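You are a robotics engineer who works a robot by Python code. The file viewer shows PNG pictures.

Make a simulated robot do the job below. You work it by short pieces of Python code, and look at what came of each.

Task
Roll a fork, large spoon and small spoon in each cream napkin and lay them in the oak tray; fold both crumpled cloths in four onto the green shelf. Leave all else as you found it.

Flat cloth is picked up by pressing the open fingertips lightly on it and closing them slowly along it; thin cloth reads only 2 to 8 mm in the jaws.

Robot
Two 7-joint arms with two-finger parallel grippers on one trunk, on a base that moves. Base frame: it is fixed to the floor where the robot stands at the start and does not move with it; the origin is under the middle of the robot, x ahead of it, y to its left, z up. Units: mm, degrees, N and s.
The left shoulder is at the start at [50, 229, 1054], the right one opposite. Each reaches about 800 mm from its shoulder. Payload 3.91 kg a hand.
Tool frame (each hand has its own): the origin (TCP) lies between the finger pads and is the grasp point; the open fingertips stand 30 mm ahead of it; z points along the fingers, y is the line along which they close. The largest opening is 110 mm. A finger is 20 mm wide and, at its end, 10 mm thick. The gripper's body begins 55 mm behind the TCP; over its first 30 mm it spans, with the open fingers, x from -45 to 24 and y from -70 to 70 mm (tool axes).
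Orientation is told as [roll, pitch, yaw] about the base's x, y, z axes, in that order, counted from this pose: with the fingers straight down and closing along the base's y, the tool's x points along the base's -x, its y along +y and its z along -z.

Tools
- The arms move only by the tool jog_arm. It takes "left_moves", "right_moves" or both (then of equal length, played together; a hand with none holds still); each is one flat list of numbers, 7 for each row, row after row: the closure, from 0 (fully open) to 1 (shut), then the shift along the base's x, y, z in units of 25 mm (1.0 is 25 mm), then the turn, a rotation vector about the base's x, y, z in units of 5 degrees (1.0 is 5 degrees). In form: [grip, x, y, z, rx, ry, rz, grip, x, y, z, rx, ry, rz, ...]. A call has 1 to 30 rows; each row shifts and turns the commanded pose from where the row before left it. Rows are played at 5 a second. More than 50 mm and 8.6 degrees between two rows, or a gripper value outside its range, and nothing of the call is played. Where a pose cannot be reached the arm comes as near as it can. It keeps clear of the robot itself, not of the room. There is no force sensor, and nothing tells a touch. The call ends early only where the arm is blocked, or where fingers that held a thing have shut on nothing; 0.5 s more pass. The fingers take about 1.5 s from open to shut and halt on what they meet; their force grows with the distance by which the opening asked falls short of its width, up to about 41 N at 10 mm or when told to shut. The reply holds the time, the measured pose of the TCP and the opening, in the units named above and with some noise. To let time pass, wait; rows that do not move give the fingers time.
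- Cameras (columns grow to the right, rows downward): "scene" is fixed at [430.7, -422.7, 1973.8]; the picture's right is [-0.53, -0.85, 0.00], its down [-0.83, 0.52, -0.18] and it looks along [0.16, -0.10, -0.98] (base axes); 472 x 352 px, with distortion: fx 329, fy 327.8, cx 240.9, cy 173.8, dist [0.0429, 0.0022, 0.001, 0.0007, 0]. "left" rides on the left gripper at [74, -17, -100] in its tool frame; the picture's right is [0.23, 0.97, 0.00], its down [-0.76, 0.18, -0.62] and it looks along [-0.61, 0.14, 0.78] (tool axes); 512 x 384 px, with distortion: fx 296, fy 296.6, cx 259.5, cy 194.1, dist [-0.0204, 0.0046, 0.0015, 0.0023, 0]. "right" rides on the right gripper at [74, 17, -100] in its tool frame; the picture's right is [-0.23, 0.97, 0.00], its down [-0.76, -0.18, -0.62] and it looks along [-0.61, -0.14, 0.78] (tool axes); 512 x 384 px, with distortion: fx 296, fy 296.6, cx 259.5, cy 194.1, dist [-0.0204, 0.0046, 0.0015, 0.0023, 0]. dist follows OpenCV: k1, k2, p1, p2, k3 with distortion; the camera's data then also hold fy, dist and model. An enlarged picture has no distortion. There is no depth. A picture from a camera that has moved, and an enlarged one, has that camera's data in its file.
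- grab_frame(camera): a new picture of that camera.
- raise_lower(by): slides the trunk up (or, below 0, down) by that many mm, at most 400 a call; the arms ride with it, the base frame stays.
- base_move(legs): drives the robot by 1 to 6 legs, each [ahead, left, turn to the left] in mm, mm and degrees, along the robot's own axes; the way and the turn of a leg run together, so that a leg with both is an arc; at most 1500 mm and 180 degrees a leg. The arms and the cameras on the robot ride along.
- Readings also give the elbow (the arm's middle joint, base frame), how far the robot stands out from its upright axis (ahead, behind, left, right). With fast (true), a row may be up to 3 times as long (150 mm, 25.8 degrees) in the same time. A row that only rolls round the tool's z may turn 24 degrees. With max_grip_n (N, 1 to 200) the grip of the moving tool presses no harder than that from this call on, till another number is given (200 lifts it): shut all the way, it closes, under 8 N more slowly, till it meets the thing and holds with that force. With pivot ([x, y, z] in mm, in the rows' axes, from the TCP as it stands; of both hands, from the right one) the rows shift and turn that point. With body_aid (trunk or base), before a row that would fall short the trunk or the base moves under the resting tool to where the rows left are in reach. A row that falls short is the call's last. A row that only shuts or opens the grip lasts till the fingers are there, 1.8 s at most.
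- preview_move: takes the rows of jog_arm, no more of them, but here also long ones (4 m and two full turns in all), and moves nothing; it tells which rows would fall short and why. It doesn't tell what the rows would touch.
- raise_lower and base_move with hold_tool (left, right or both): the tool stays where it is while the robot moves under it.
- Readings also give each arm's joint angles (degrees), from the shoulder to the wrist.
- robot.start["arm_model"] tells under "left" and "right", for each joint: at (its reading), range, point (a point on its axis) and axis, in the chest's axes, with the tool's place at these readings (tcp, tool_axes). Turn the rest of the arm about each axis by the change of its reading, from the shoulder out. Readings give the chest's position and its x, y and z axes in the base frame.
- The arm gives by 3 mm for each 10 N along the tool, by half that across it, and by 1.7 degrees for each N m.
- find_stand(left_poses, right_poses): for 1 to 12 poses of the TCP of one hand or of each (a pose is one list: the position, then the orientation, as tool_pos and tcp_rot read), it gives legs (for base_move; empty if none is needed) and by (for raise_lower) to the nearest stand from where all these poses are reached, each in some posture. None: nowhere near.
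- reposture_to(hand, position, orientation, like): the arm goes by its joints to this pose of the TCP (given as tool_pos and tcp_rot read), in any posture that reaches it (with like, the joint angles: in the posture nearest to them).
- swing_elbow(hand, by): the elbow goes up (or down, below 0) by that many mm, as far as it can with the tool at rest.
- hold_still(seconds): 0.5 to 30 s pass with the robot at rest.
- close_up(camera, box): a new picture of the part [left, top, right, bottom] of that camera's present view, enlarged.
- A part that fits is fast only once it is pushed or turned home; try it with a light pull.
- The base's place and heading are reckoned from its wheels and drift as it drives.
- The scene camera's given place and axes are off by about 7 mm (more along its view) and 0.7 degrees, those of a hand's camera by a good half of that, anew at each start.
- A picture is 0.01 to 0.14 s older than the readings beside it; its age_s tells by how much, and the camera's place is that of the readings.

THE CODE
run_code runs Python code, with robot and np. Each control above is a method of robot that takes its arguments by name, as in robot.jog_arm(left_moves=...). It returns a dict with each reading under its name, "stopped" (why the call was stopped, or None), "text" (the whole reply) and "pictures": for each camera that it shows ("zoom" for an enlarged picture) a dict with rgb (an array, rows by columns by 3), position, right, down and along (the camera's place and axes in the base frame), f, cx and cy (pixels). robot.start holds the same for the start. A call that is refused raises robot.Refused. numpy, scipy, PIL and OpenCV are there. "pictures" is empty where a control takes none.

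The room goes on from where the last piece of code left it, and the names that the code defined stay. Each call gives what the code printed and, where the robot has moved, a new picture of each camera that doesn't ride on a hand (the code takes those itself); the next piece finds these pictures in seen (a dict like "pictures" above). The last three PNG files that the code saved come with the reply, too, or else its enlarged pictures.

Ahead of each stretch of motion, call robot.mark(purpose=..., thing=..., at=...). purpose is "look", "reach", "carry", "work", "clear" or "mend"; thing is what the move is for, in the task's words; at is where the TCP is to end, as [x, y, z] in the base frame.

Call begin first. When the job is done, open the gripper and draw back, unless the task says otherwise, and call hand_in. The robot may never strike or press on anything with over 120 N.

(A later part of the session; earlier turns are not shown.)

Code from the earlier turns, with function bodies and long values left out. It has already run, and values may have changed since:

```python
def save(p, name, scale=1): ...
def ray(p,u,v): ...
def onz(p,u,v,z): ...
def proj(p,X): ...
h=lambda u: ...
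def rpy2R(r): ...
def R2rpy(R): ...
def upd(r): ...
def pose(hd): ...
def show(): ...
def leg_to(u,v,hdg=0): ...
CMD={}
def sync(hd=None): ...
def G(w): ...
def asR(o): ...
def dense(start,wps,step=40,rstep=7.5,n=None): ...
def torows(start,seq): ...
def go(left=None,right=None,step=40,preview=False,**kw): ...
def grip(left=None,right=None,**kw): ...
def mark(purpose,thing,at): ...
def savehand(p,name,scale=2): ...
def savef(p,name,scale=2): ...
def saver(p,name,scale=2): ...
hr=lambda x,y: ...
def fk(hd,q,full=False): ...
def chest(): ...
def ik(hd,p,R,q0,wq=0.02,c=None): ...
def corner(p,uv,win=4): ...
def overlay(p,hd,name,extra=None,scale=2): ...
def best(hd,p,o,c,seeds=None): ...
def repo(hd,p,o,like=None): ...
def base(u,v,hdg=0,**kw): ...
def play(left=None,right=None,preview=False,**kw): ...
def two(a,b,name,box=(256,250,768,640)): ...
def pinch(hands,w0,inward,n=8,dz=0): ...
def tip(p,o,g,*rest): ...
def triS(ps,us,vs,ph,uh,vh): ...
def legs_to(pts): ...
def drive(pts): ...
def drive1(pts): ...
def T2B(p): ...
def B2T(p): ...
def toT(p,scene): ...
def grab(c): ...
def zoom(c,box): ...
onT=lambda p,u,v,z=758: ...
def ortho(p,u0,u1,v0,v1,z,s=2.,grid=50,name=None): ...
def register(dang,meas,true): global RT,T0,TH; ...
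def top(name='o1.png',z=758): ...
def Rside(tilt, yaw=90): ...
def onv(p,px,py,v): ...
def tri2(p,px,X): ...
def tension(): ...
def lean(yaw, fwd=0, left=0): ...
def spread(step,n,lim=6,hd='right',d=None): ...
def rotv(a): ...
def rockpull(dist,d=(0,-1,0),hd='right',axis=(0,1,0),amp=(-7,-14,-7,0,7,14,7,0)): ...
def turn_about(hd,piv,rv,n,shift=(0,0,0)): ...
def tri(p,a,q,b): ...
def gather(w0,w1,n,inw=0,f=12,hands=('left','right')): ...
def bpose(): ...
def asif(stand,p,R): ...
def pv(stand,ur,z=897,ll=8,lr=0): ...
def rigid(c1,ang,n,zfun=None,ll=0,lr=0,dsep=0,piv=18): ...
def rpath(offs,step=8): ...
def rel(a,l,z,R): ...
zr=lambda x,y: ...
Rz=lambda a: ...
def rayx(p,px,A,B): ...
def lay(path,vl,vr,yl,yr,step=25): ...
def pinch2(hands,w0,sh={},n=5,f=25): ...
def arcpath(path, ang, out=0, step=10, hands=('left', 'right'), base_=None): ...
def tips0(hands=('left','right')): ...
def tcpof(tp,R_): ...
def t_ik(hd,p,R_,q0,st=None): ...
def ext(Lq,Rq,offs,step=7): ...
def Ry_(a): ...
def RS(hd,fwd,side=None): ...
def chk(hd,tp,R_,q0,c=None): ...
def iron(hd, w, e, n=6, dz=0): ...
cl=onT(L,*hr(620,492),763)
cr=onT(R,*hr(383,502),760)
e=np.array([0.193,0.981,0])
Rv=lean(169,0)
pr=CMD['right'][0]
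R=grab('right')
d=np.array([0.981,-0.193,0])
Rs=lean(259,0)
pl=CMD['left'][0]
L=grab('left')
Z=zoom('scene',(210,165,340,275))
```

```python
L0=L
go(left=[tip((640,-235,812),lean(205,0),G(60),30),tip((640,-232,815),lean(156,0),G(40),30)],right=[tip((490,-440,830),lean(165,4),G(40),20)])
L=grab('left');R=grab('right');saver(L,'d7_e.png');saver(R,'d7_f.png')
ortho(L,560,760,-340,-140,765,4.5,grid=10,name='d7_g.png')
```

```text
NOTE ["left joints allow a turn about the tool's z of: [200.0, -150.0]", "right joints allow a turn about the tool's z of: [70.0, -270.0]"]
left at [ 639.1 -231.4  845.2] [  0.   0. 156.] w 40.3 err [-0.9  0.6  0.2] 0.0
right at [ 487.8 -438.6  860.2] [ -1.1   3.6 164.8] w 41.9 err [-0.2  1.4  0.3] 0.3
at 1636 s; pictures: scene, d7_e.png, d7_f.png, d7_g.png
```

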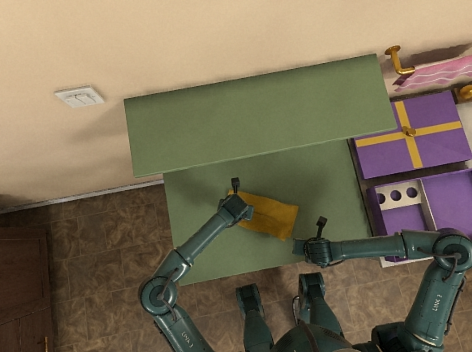

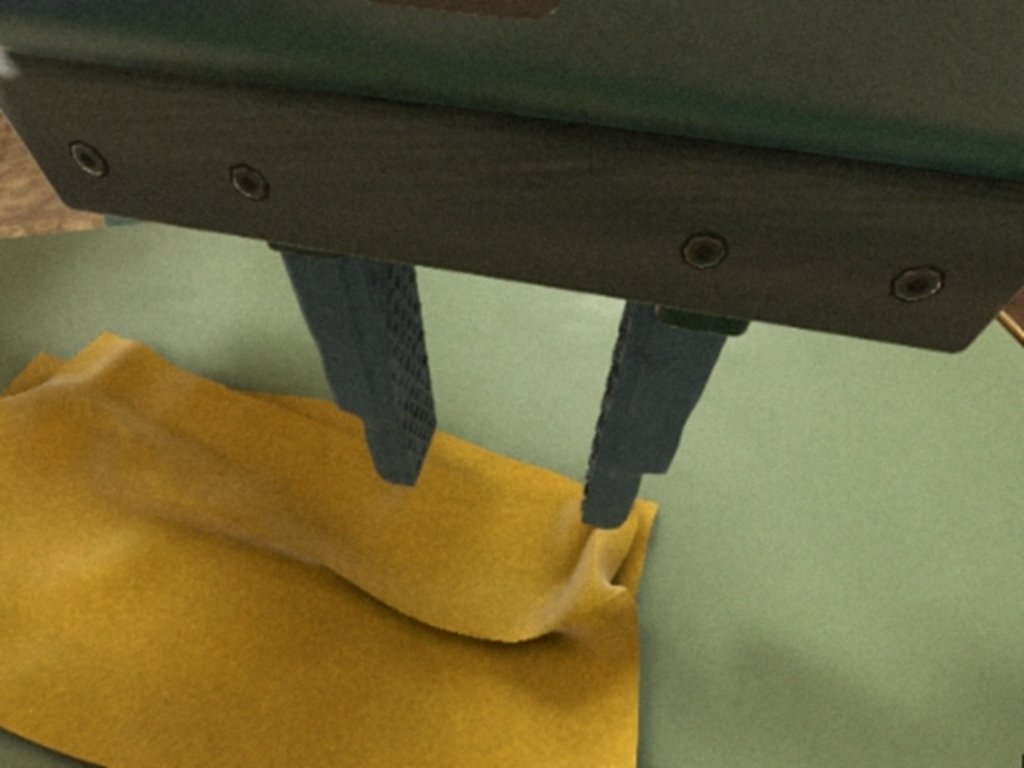

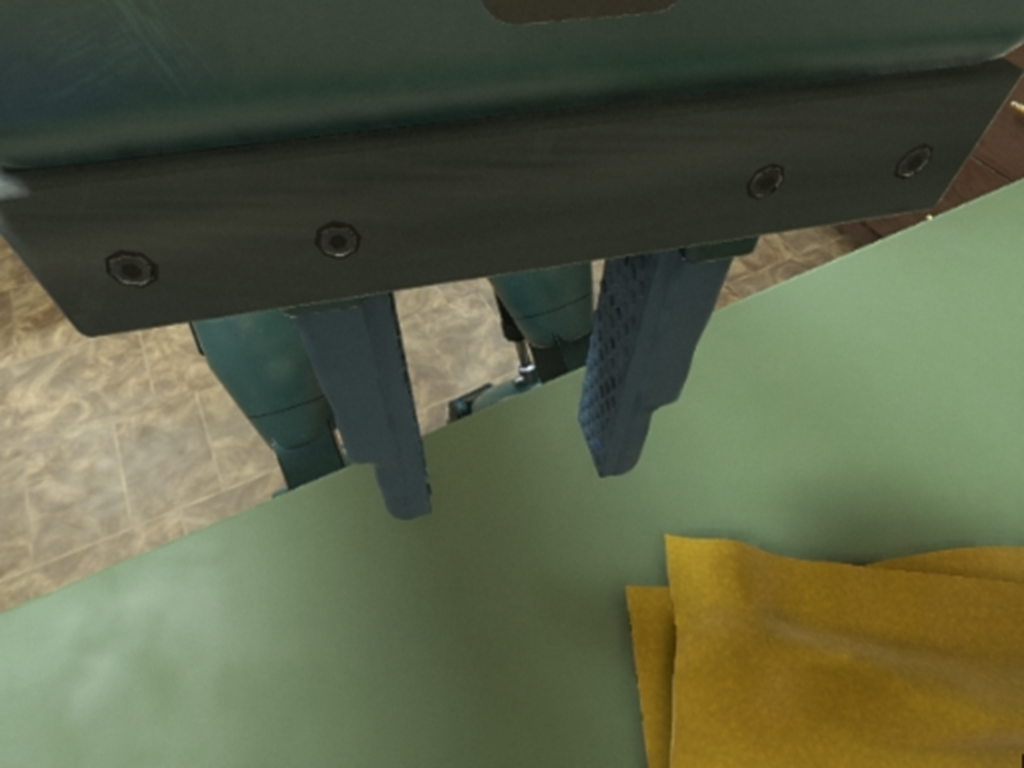

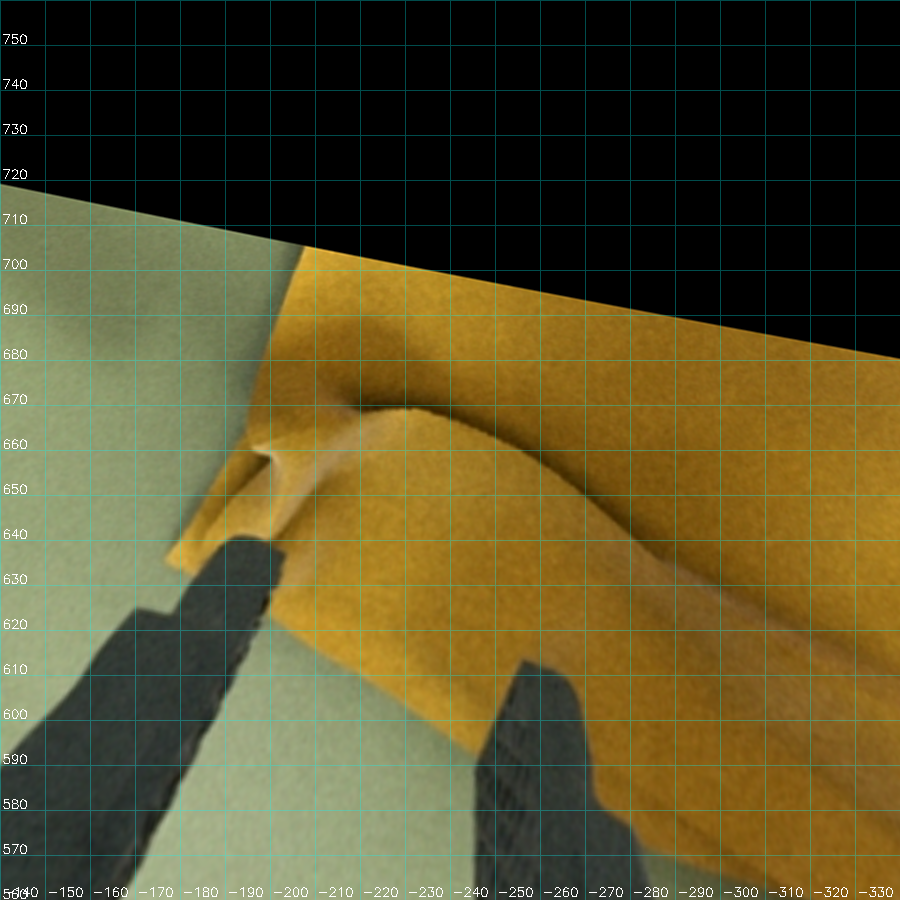

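```python
Rv=lean(156,0)
go(left=[tip((652,-250,790),Rv,G(30),20),tip((654,-251,762.0),Rv,G(30),7)])
go(left=[tip((654,-245,786),Rv,G(22),14),tip((652,-208,786),Rv,G(16),20),tip((653,-208,761.6),Rv,G(16),7)])
go(left=[tip((650,-212,812),Rv,G(30),20)])
L=grab('left');saver(L,'d7_h.png')
Z=zoom('scene',(210,165,340,275))
ortho(Z,440,760,-530,-160,762,2.5,grid=20,name='d7_i.png')
```

```text
NOTE ["left joints allow a turn about the tool's z of: [200.0, -150.0]"]
left at [ 653.  -249.8  792.5] [ -0.1   0.  155.9] w 30.4 err [-1.   1.2  0.5] 0.1
NOTE ["left joints allow a turn about the tool's z of: [200.0, -150.0]"]
left at [ 651.9 -207.2  792. ] [ -0.1  -0.1 155.8] w 16.2 err [-1.1  0.8  0.4] 0.2
NOTE ["left joints allow a turn about the tool's z of: [200.0, -150.0]"]
left at [ 648.5 -211.1  842.9] [ -0.1   0.1 155.9] w 30.4 err [-1.5  0.9  0.9] 0.1
at 1640 s; pictures: scene, d7_h.png, d7_i.png
```

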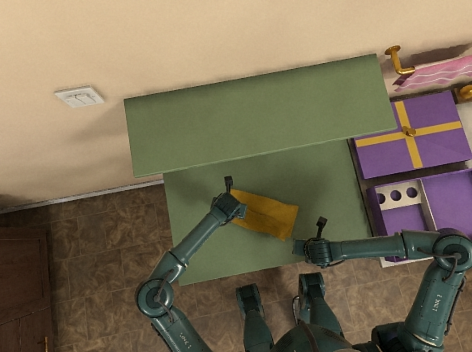

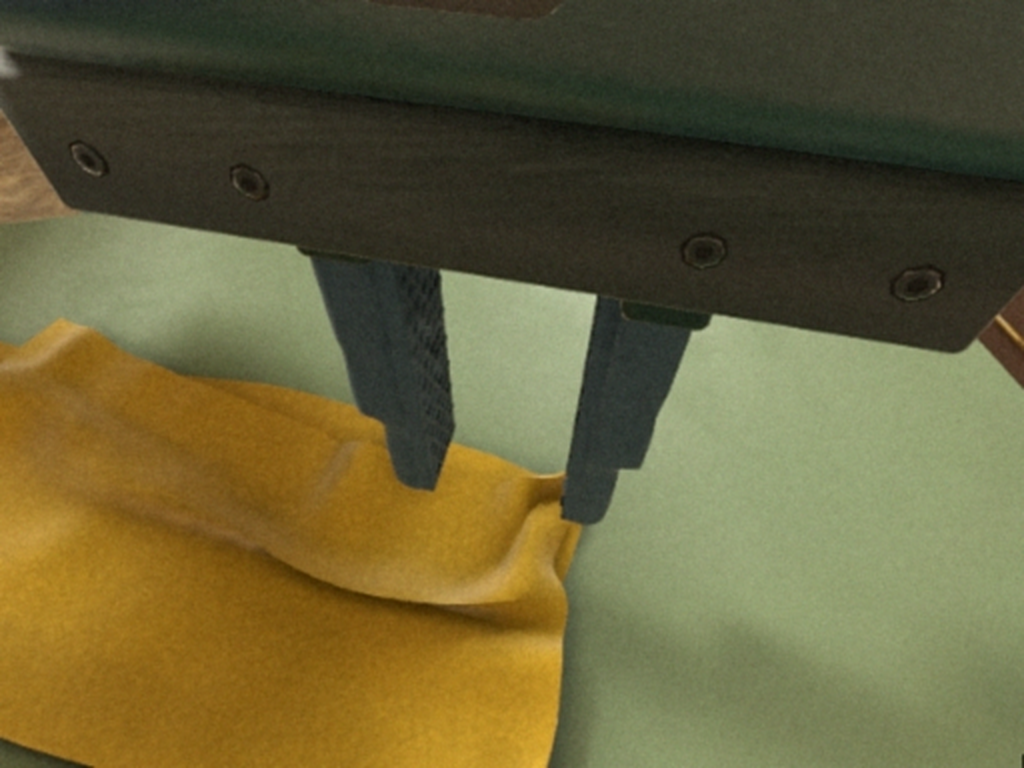

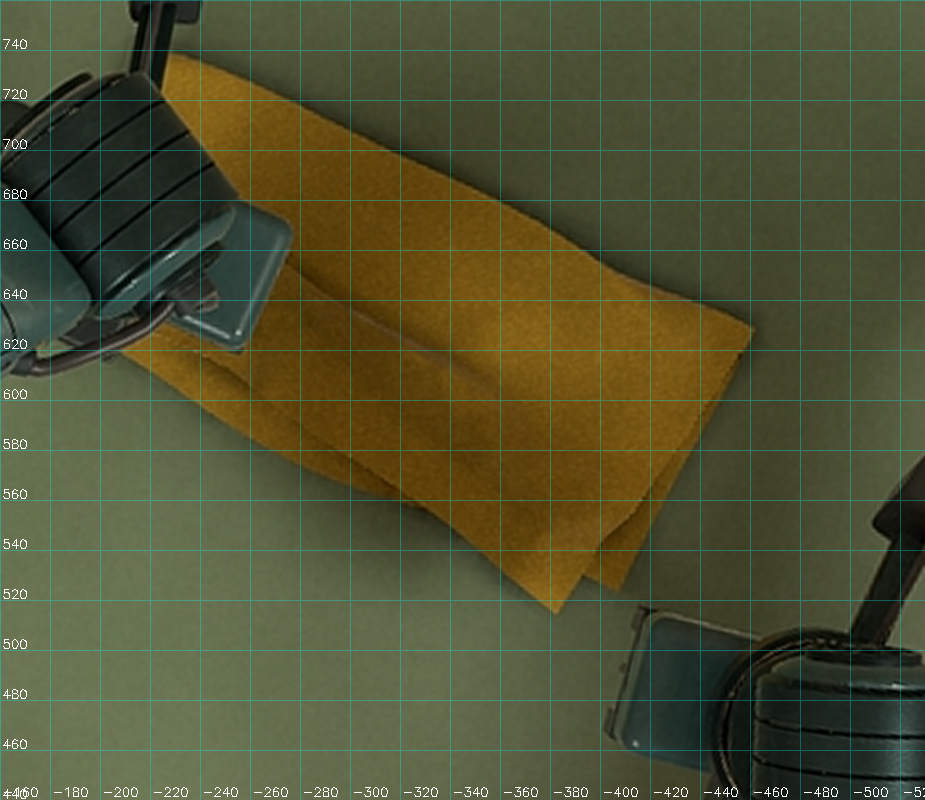

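```python
Zl=zoom('left',(205,85,305,160));saver(Zl,'d7_j.png',2)
go(left=[tip((628,-196,800),lean(152,0),G(34),15)],right=[tip((533,-372,800),lean(146,0),G(32),25)])
L1=L
L=grab('left');R=grab('right')
Zl2=zoom('left',(205,75,325,165));saver(Zl2,'d7_k.png',2)
ortho(R,480,600,-440,-320,762,6,grid=10,name='d7_l.png')
```

```text
NOTE ["left joints allow a turn about the tool's z of: [200.0, -150.0]", "right joints allow a turn about the tool's z of: [60.0, -280.0]"]
left at [ 626.2 -195.4  830.7] [ -0.1   0.2 151.9] w 34.3 err [-1.8  0.6  0.7] 0.2
right at [ 532.5 -370.   830.1] [  0.2  -0.3 145.9] w 32.0 err [-0.5  2.   0.1] 0.4
at 1642 s; pictures: scene, d7_j.png, d7_k.png, d7_l.png
```

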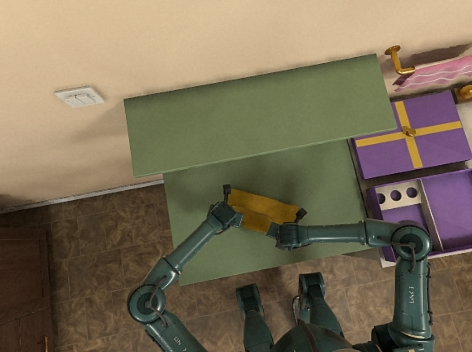

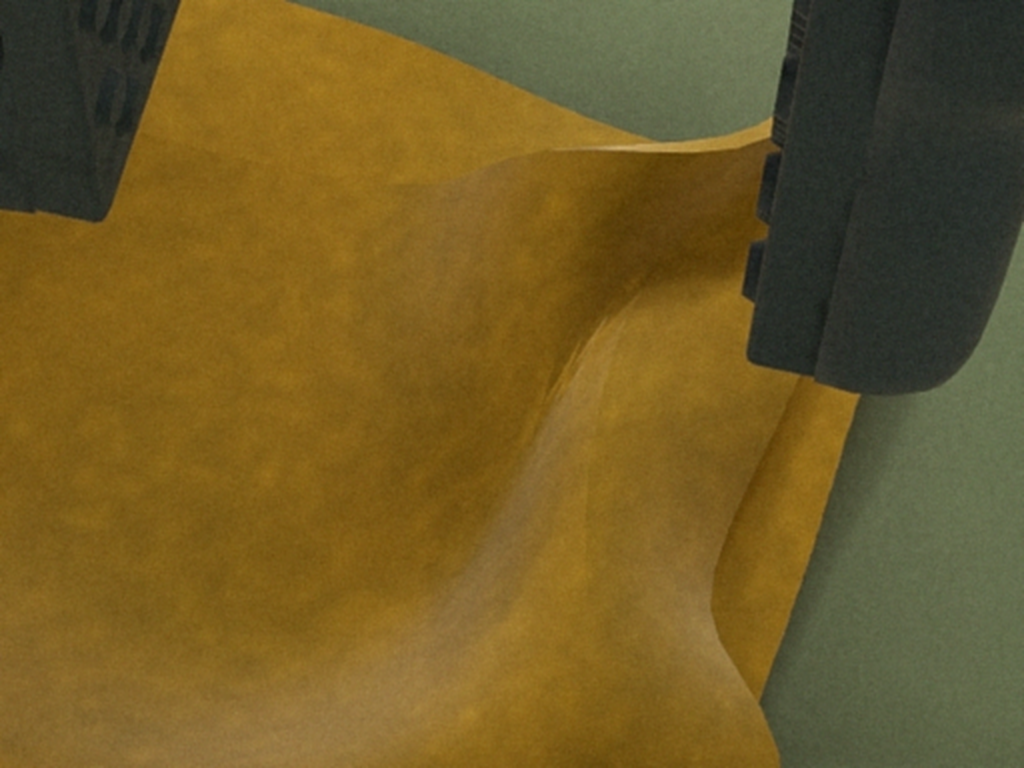

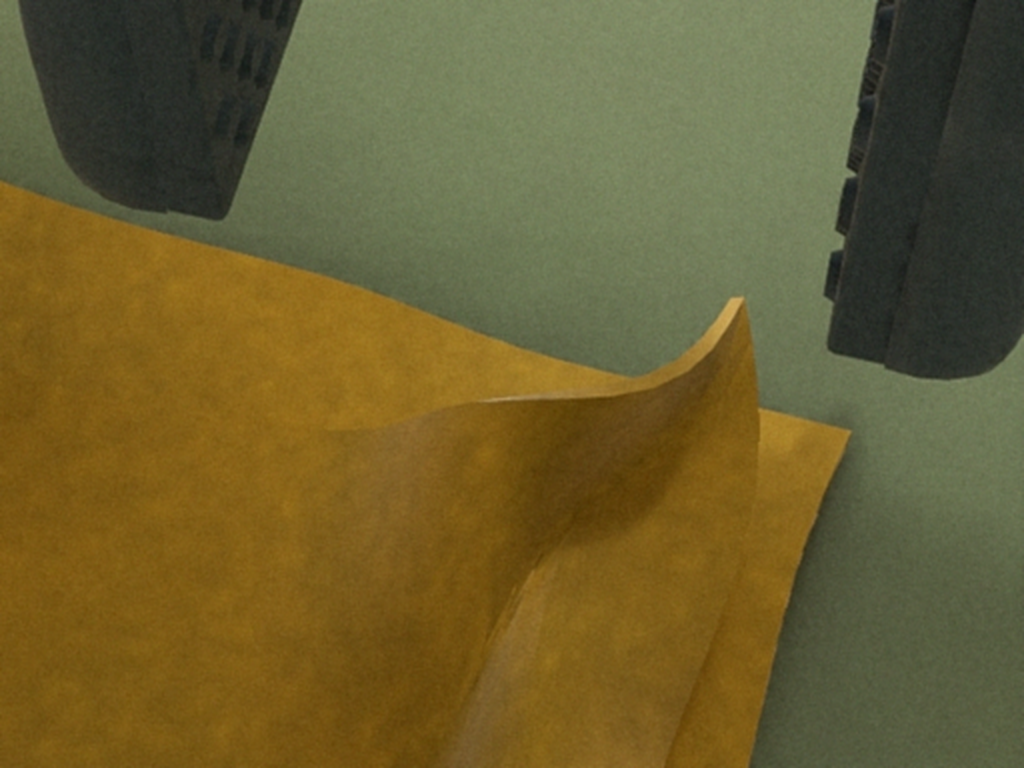

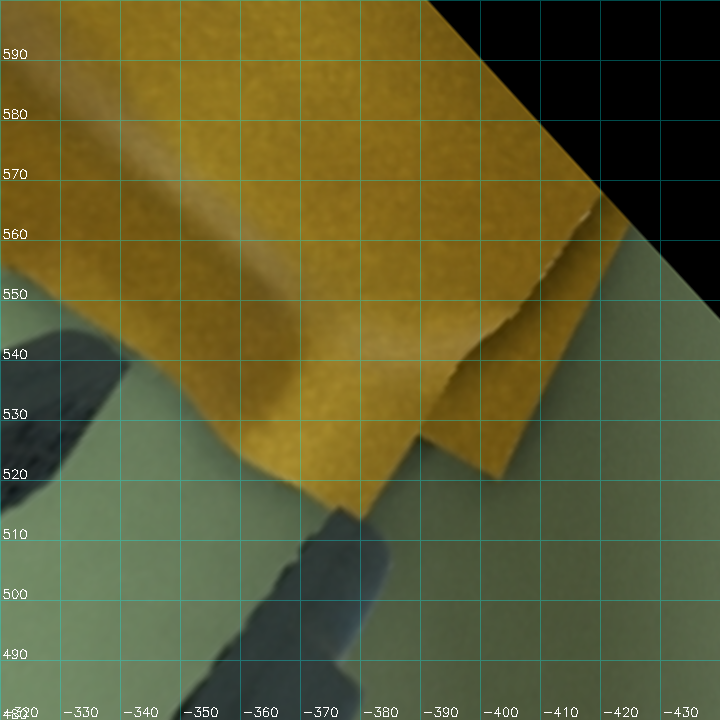

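```python
for px,z in (((740,300),772),((758,420),765),((720,600),763),((330,430),762),((490,400),768),((851,431),760)):
    print(px,np.round(onT(Zl2,*hr(*px),z),1))
e=np.array([0.47,0.883,0]);d=np.array([0.883,-0.47,0])
a=onT(Zl2,*hr(758,420),765); a[2]=0
pcl=a-e*12+d*7; print(pcl)
Rl=lean(152,0);Rr=lean(147,0)
mark('mend','upper corners of yellow cloth',(pcl[0],pcl[1],792))
go(left=[tip(pcl+[1,0,781],Rl,G(27),12),tip(pcl+[1,0,761.6],Rl,G(27),7)],
   right=[tip((529.5,-370.5,782),Rr,G(30),12),tip((529.5,-370.5,762.3),Rr,G(30),7)])
pinch2(['left','right'],{'left':27,'right':30},{},n=6)
L=grab('left');R=grab('right');two(L,R,'d7_m.png')
```

```text
(740, 300) [ 628.1 -181.6  772. ]
(758, 420) [ 633.9 -181.7  765. ]
(720, 600) [ 644.7 -187.7  763. ]
(330, 430) [ 625.7 -210.7  762. ]
(490, 400) [ 629.  -199.7  768. ]
(851, 431) [ 634.5 -174.6  760. ]
[ 634.5 -195.6    0. ]
NOTE ["left joints allow a turn about the tool's z of: [190.0, -150.0]", "right joints allow a turn about the tool's z of: [70.0, -280.0]"]
left at [ 634.5 -194.9  792. ] [ -0.1   0.2 151.9] w 25.4 err [-1.   0.7  0.4] 0.2
right at [ 528.8 -368.5  793.7] [  0.1  -0.2 146.6] w 29.0 err [-0.7  2.   1.4] 0.5
NOTE ["left joints allow a turn about the tool's z of: [190.0, -150.0]", "right joints allow a turn about the tool's z of: [70.0, -280.0]"]
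left at [ 634.4 -194.8  792.3] [  0.1   0.3 151.8] w 2.6 err [-1.1  0.8  0.7] 0.4
right at [ 529.1 -368.8  793.6] [ -0.1  -0.2 146.8] w 1.7 err [-0.4  1.7  1.3] 0.3
at 1651 s; pictures: scene, d7_m.png
```

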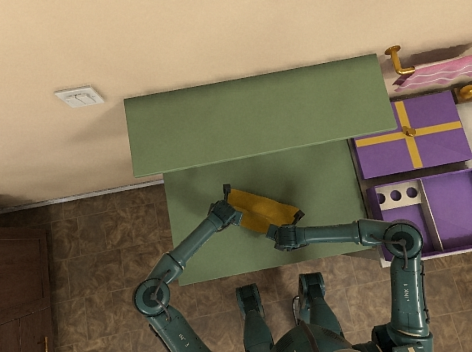

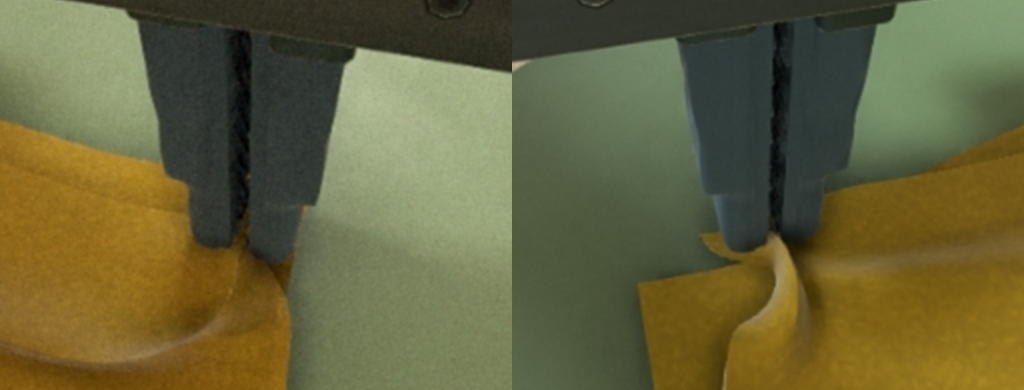

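```python
CL=np.array([634.5,-174.6,0]);CR=np.array([520,-403.,0]);e=(CL-CR)/np.linalg.norm(CL-CR);d=np.array([e[1],-e[0],0]);yw=180+np.degrees(np.arctan2(d[1],d[0]));print(yw)
def sp(s,h,f,inl=25,inr=30,step=14):
    R_=Rz(yw-180)@lean(180,f)
    return (tip(CL-e*inl+d*s+[0,0,760+h],R_,1.0,step),tip(CR+e*inr+d*s+[0,0,762.5+h],R_,1.0,step))
def gop(pts):
    W=[sp(*p) for p in pts]; go(left=[w[0] for w in W],right=[w[1] for w in W])
mark('work','fold yellow cloth in half',(635,-200,792))
gop([(14,28,0),(50,58,5),(110,68,12),(160,58,18),(192,42,22)])
Z=zoom('scene',(210,145,340,255)); ortho(Z,460,860,-560,-140,762,2.3,grid=20,name='d7_n.png')
gop([(145,56,16),(95,54,10),(55,42,4),(28,28,0)])
L=grab('left');R=grab('right');saver(L,'d7_o.png');saver(R,'d7_p.png')
```

```text
153.37477473738298
NOTE ["left joints allow a turn about the tool's z of: [180.0, -160.0]", "right joints allow a turn about the tool's z of: [70.0, -260.0]"]
left at [ 783.7 -276.8  830.2] [  0.   22.1 153.4] w 2.6 err [-1.2  1.2  0.4] 0.1
right at [ 694.6 -455.4  832.8] [ -0.2  22.1 152.9] w 1.7 err [-0.5  1.8  0.5] 0.4
NOTE ["left joints allow a turn about the tool's z of: [190.0, -150.0]", "right joints allow a turn about the tool's z of: [70.0, -270.0]"]
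left at [ 647.5 -208.4  818.8] [  0.1   0.1 153.6] w 2.6 err [-0.8  1.1  0.8] 0.2
right at [ 558.6 -387.1  822.2] [  0.2   0.2 153.1] w 1.7 err [0.1 1.6 1.7] 0.4
at 1659 s; pictures: scene, d7_n.png, d7_o.png, d7_p.png
```

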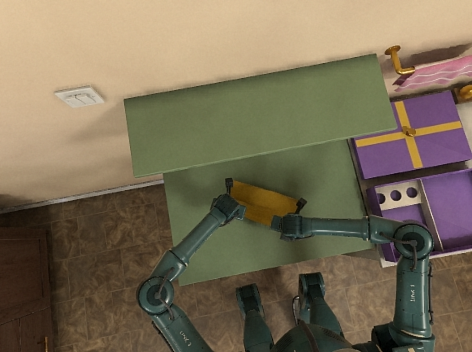

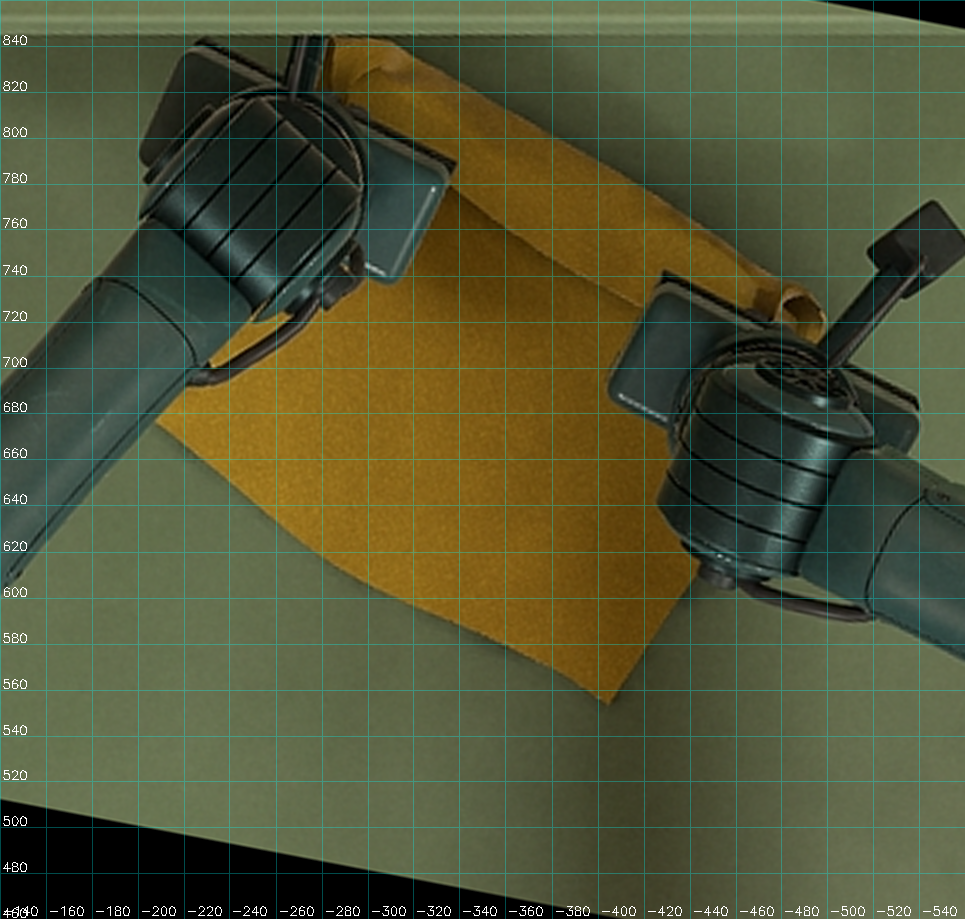

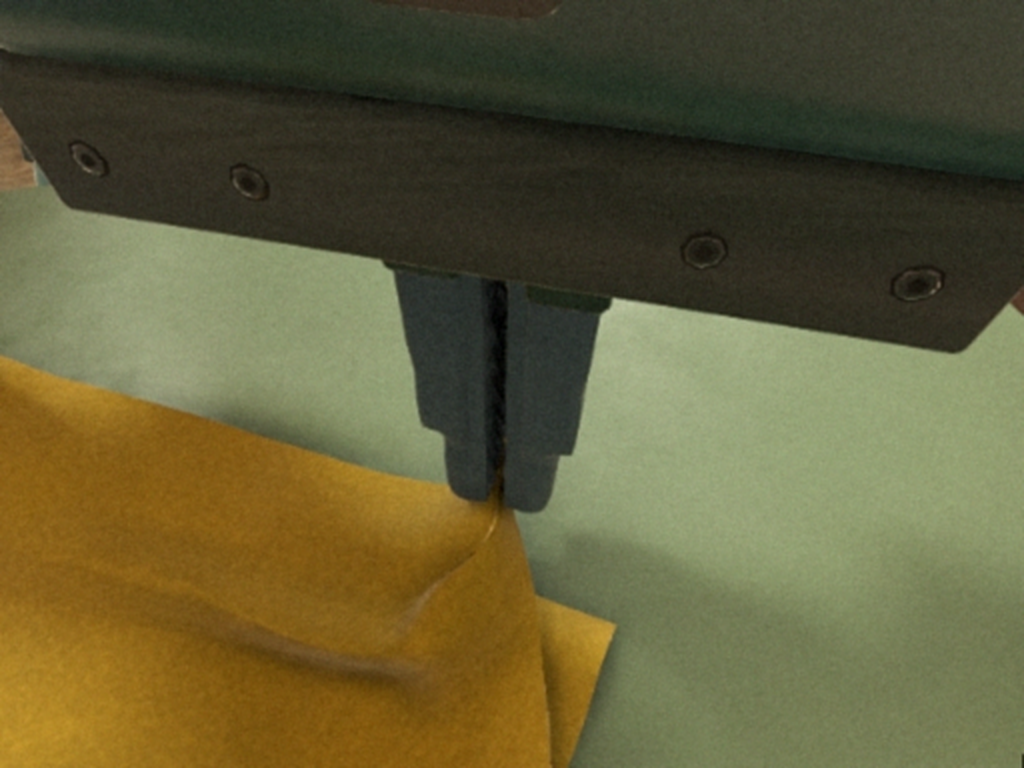

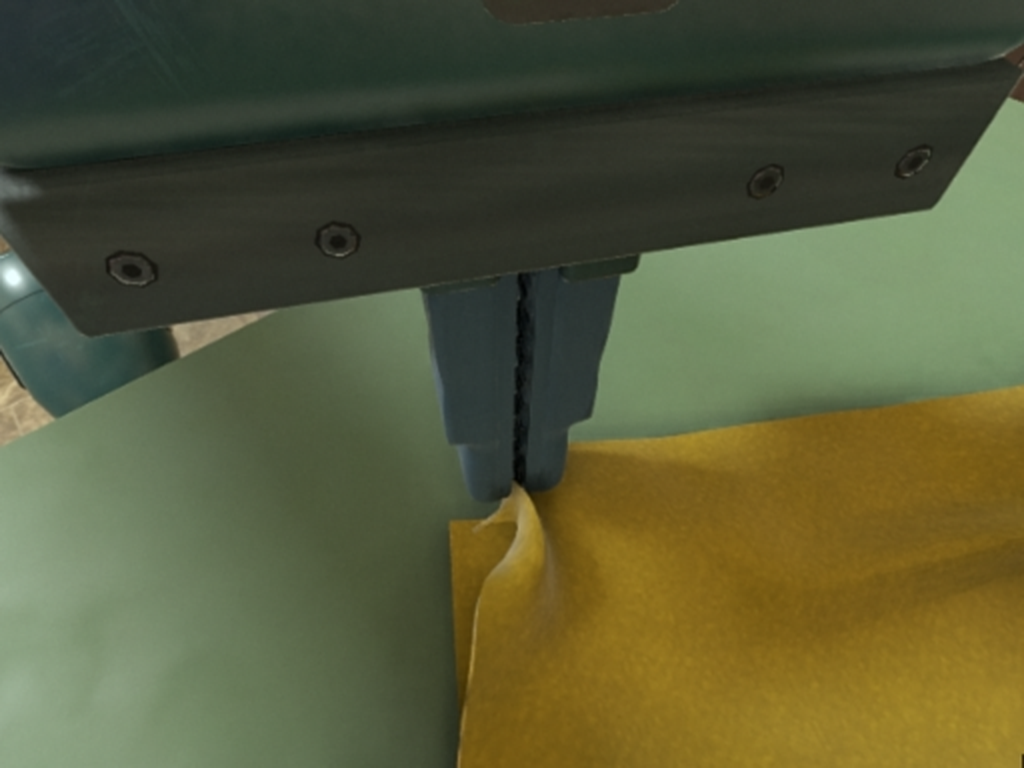

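```python
CL=onT(L,*hr(616,626),760);CR=onT(R,*hr(449,521),760);CL[2]=0;CR[2]=0
e=(CL-CR)/np.linalg.norm(CL-CR);d=np.array([e[1],-e[0],0]);yw=180+np.degrees(np.arctan2(d[1],d[0]));print(CL,CR,np.linalg.norm(CL-CR),yw)
for hd,C in (('left',CL),('right',CR)):
    p=pose(hd)[0]-C; print(hd,p@d,p@e)
Z=zoom('scene',(210,145,340,255)); ortho(Z,460,860,-560,-140,762,2.3,grid=20,name='d7_q.png')
```

```text
[ 685.3 -186.3    0. ] [ 548.3 -400.2    0. ] 254.03781707021022 147.36852896016947
left -19.865430824500383 -38.98776911387439
right 1.624780741702084 16.576395279614413
at 1659 s; pictures: d7_q.png
```

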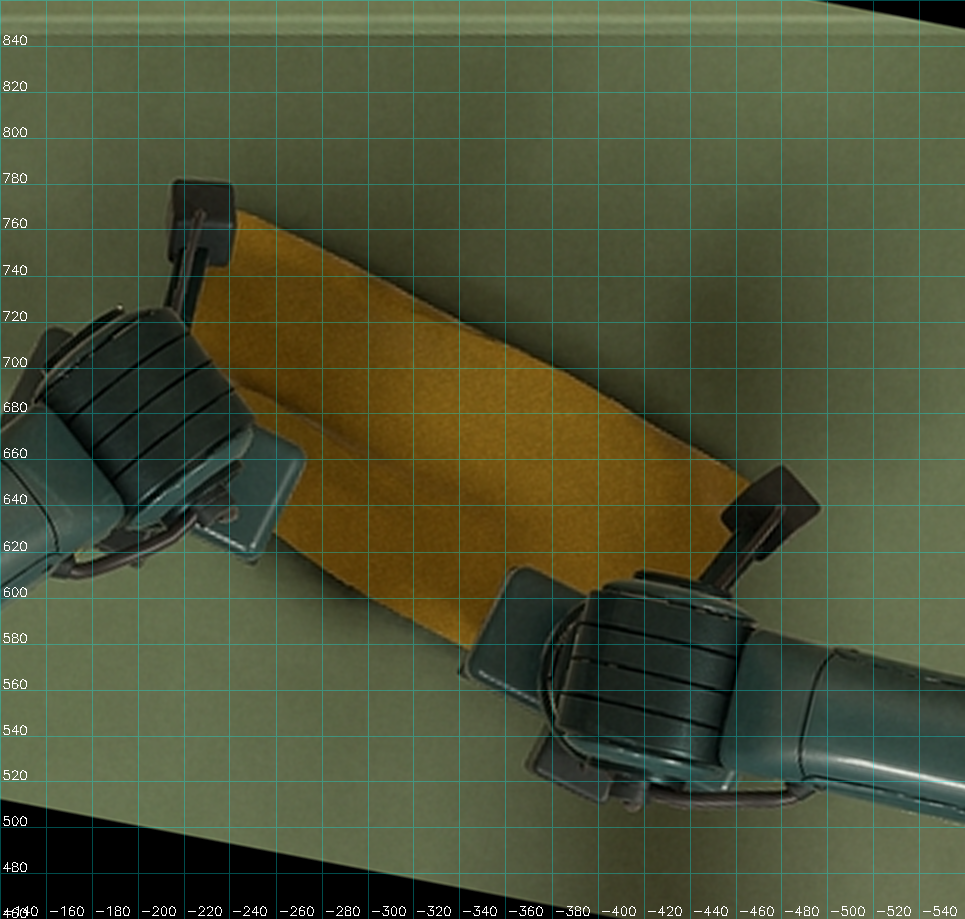

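```python
gop([(20,40,0,28,27),(65,52,3,26,29),(100,52,6,25,30)])
Z=zoom('scene',(210,145,340,255)); ortho(Z,460,860,-560,-140,762,2.3,grid=20,name='d7_r.png')
gop([(70,42,3),(42,28,0),(26,18,0)])
L=grab('left');R=grab('right');saver(L,'d7_s.png');saver(R,'d7_t.png')
```

```text
NOTE ["left joints allow a turn about the tool's z of: [170.0, -170.0]", "right joints allow a turn about the tool's z of: [80.0, -260.0]"]
left at [ 751.7 -259.4  842.3] [  0.    6.2 147.4] w 2.6 err [-1.7  0.1  0.5] 0.2
right at [ 646.4 -426.4  845.6] [  0.1   6.  147.3] w 1.7 err [0.3 0.8 1.3] 0.2
NOTE ["left joints allow a turn about the tool's z of: [180.0, -170.0]", "right joints allow a turn about the tool's z of: [70.0, -270.0]"]
left at [ 693.1 -219.9  809.2] [ -0.2   0.  147.4] w 2.6 err [-0.6  1.4  1.2] 0.2
right at [ 586.2 -387.7  811.7] [  0.1  -0.2 147.3] w 1.7 err [-0.2  1.2  1.2] 0.2
at 1663 s; pictures: scene, d7_r.png, d7_s.png, d7_t.png
```

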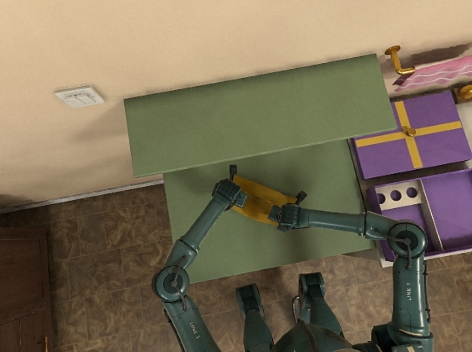

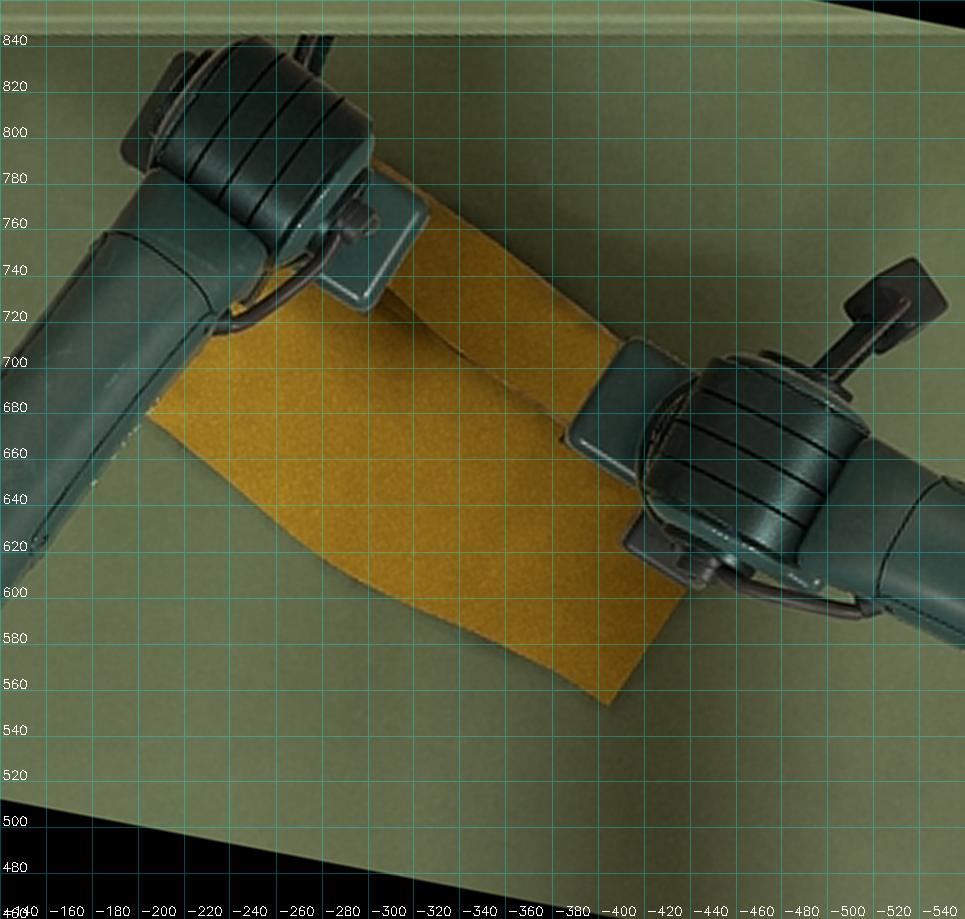

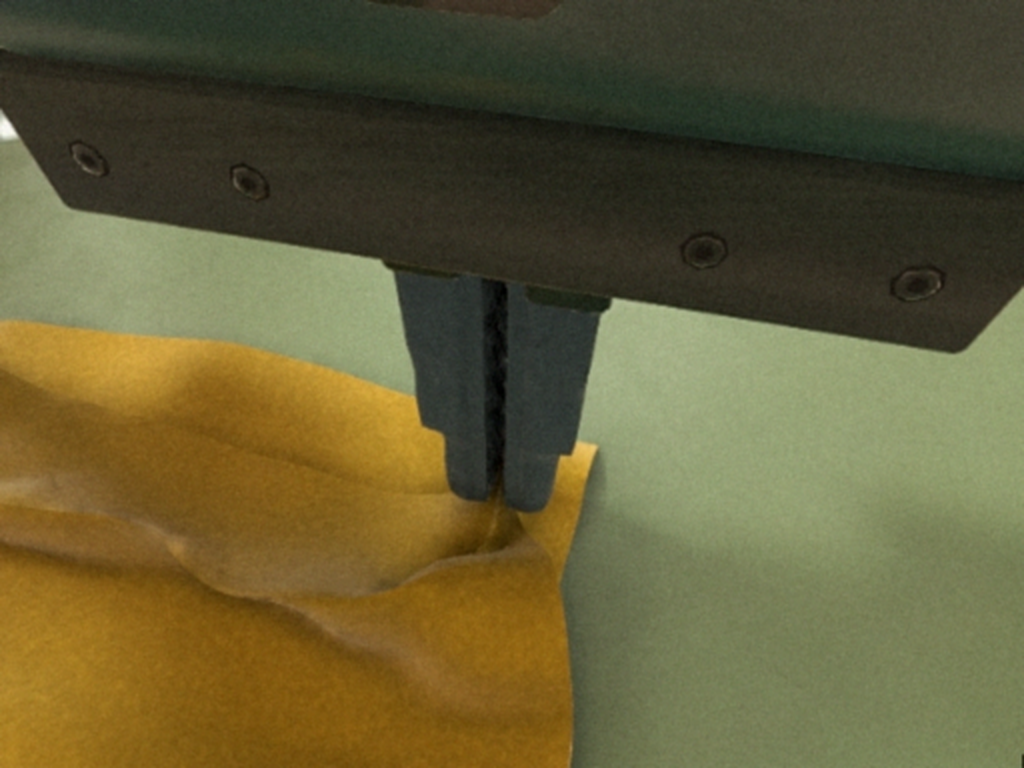

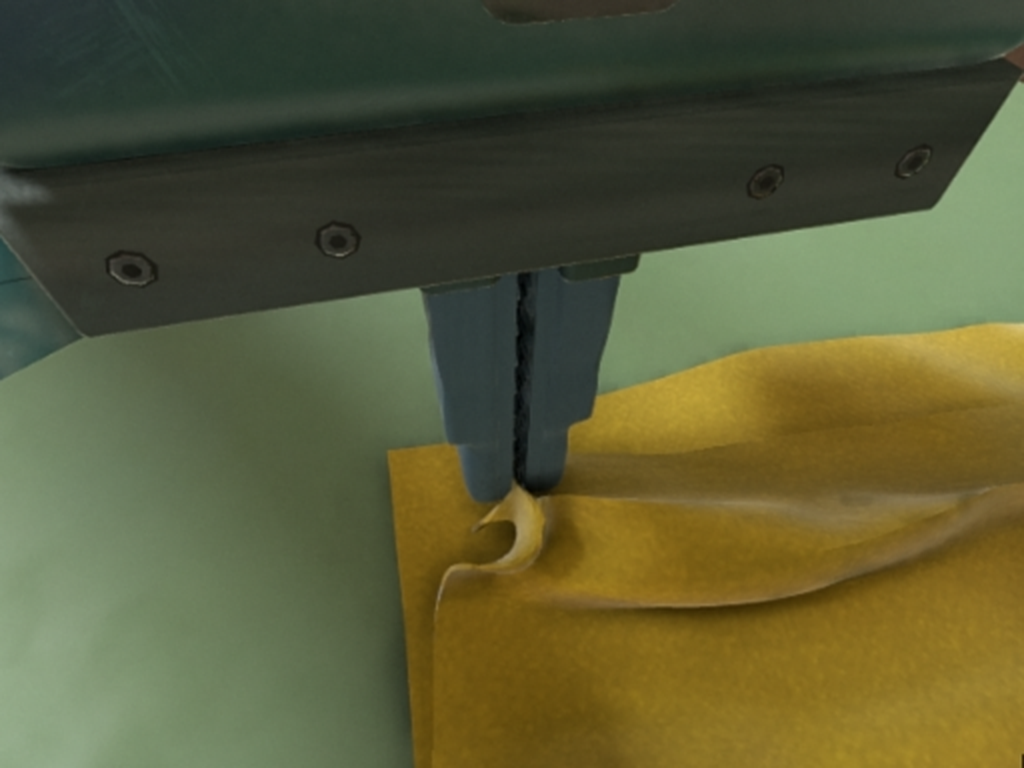

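```python
Z=zoom('scene',(215,160,325,245)); ortho(Z,500,840,-520,-160,762,2.7,grid=20,name='d7_u.png')
print(onT(L,*hr(599,445),760),onT(R,*hr(388,451),760),onT(R,*hr(750,351),762),onT(L,*hr(230,341),762))
Zr=zoom('right',(100,40,320,205));saver(Zr,'d7_v.png',2)
```

```text
[ 686.5 -186.2  760. ] [ 548.8 -399.8  760. ] [ 606.9 -290.7  762. ] [ 609.7 -286.1  762. ]
at 1663 s; pictures: d7_u.png, d7_v.png
```

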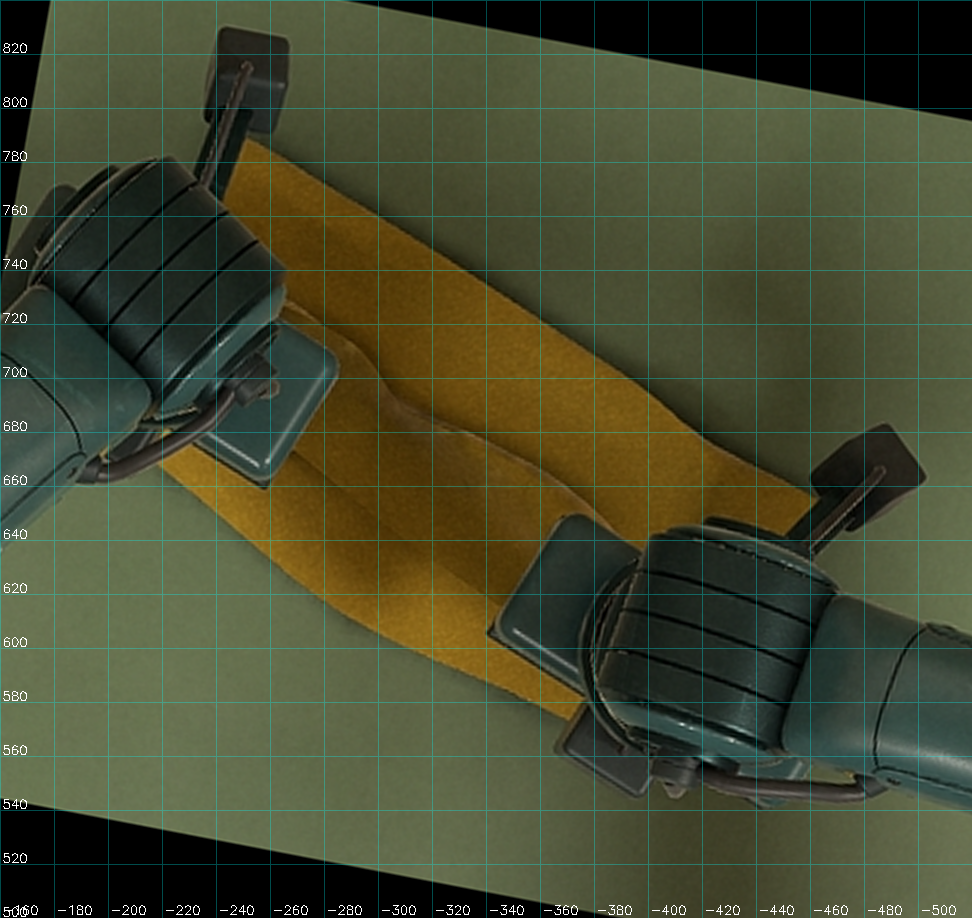

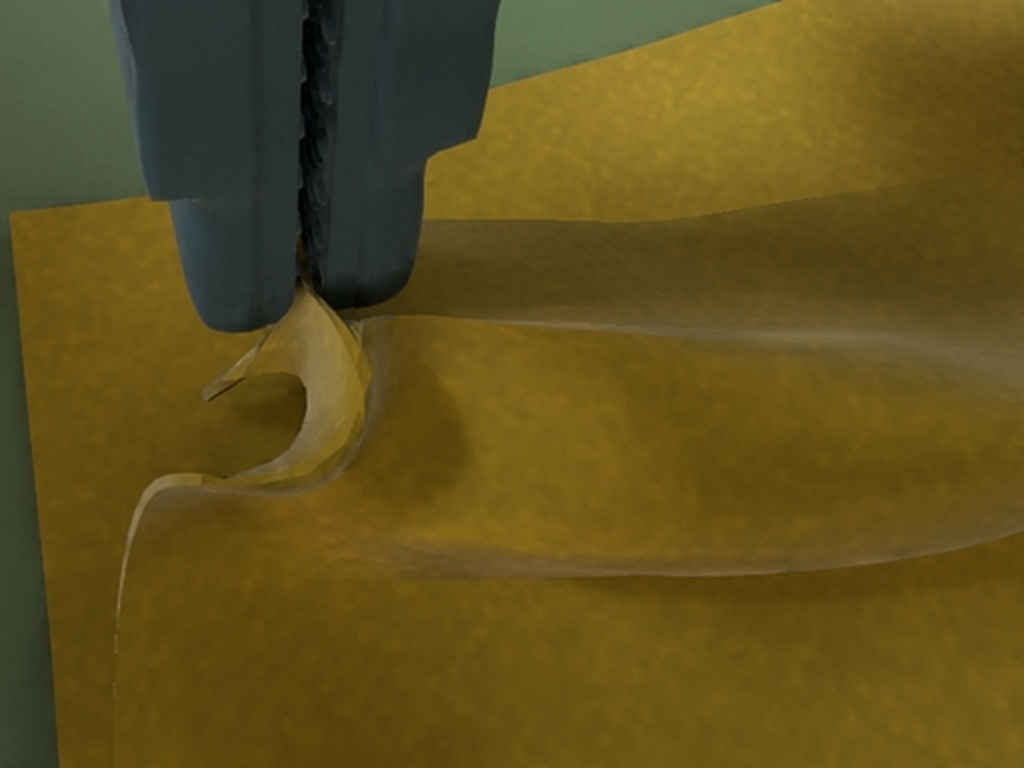

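```python
gop([(2,16,0,25,29,8)])
L=grab('left');R=grab('right');saver(L,'d7_w.png');saver(R,'d7_x.png')
Z=zoom('scene',(215,160,325,245)); ortho(Z,500,840,-520,-160,762,2.7,grid=20,name='d7_y.png')
```

```text
NOTE ["left joints allow a turn about the tool's z of: [180.0, -160.0]", "right joints allow a turn about the tool's z of: [80.0, -280.0]"]
left at [ 672.5 -207.7  807.1] [ -0.1   0.  147.4] w 2.6 err [-1.   0.7  1.1] 0.1
right at [ 565.8 -376.3  810. ] [  0.   -0.1 147.3] w 1.7 err [0.2 0.6 1.5] 0.1
at 1664 s; pictures: scene, d7_w.png, d7_x.png, d7_y.png
```

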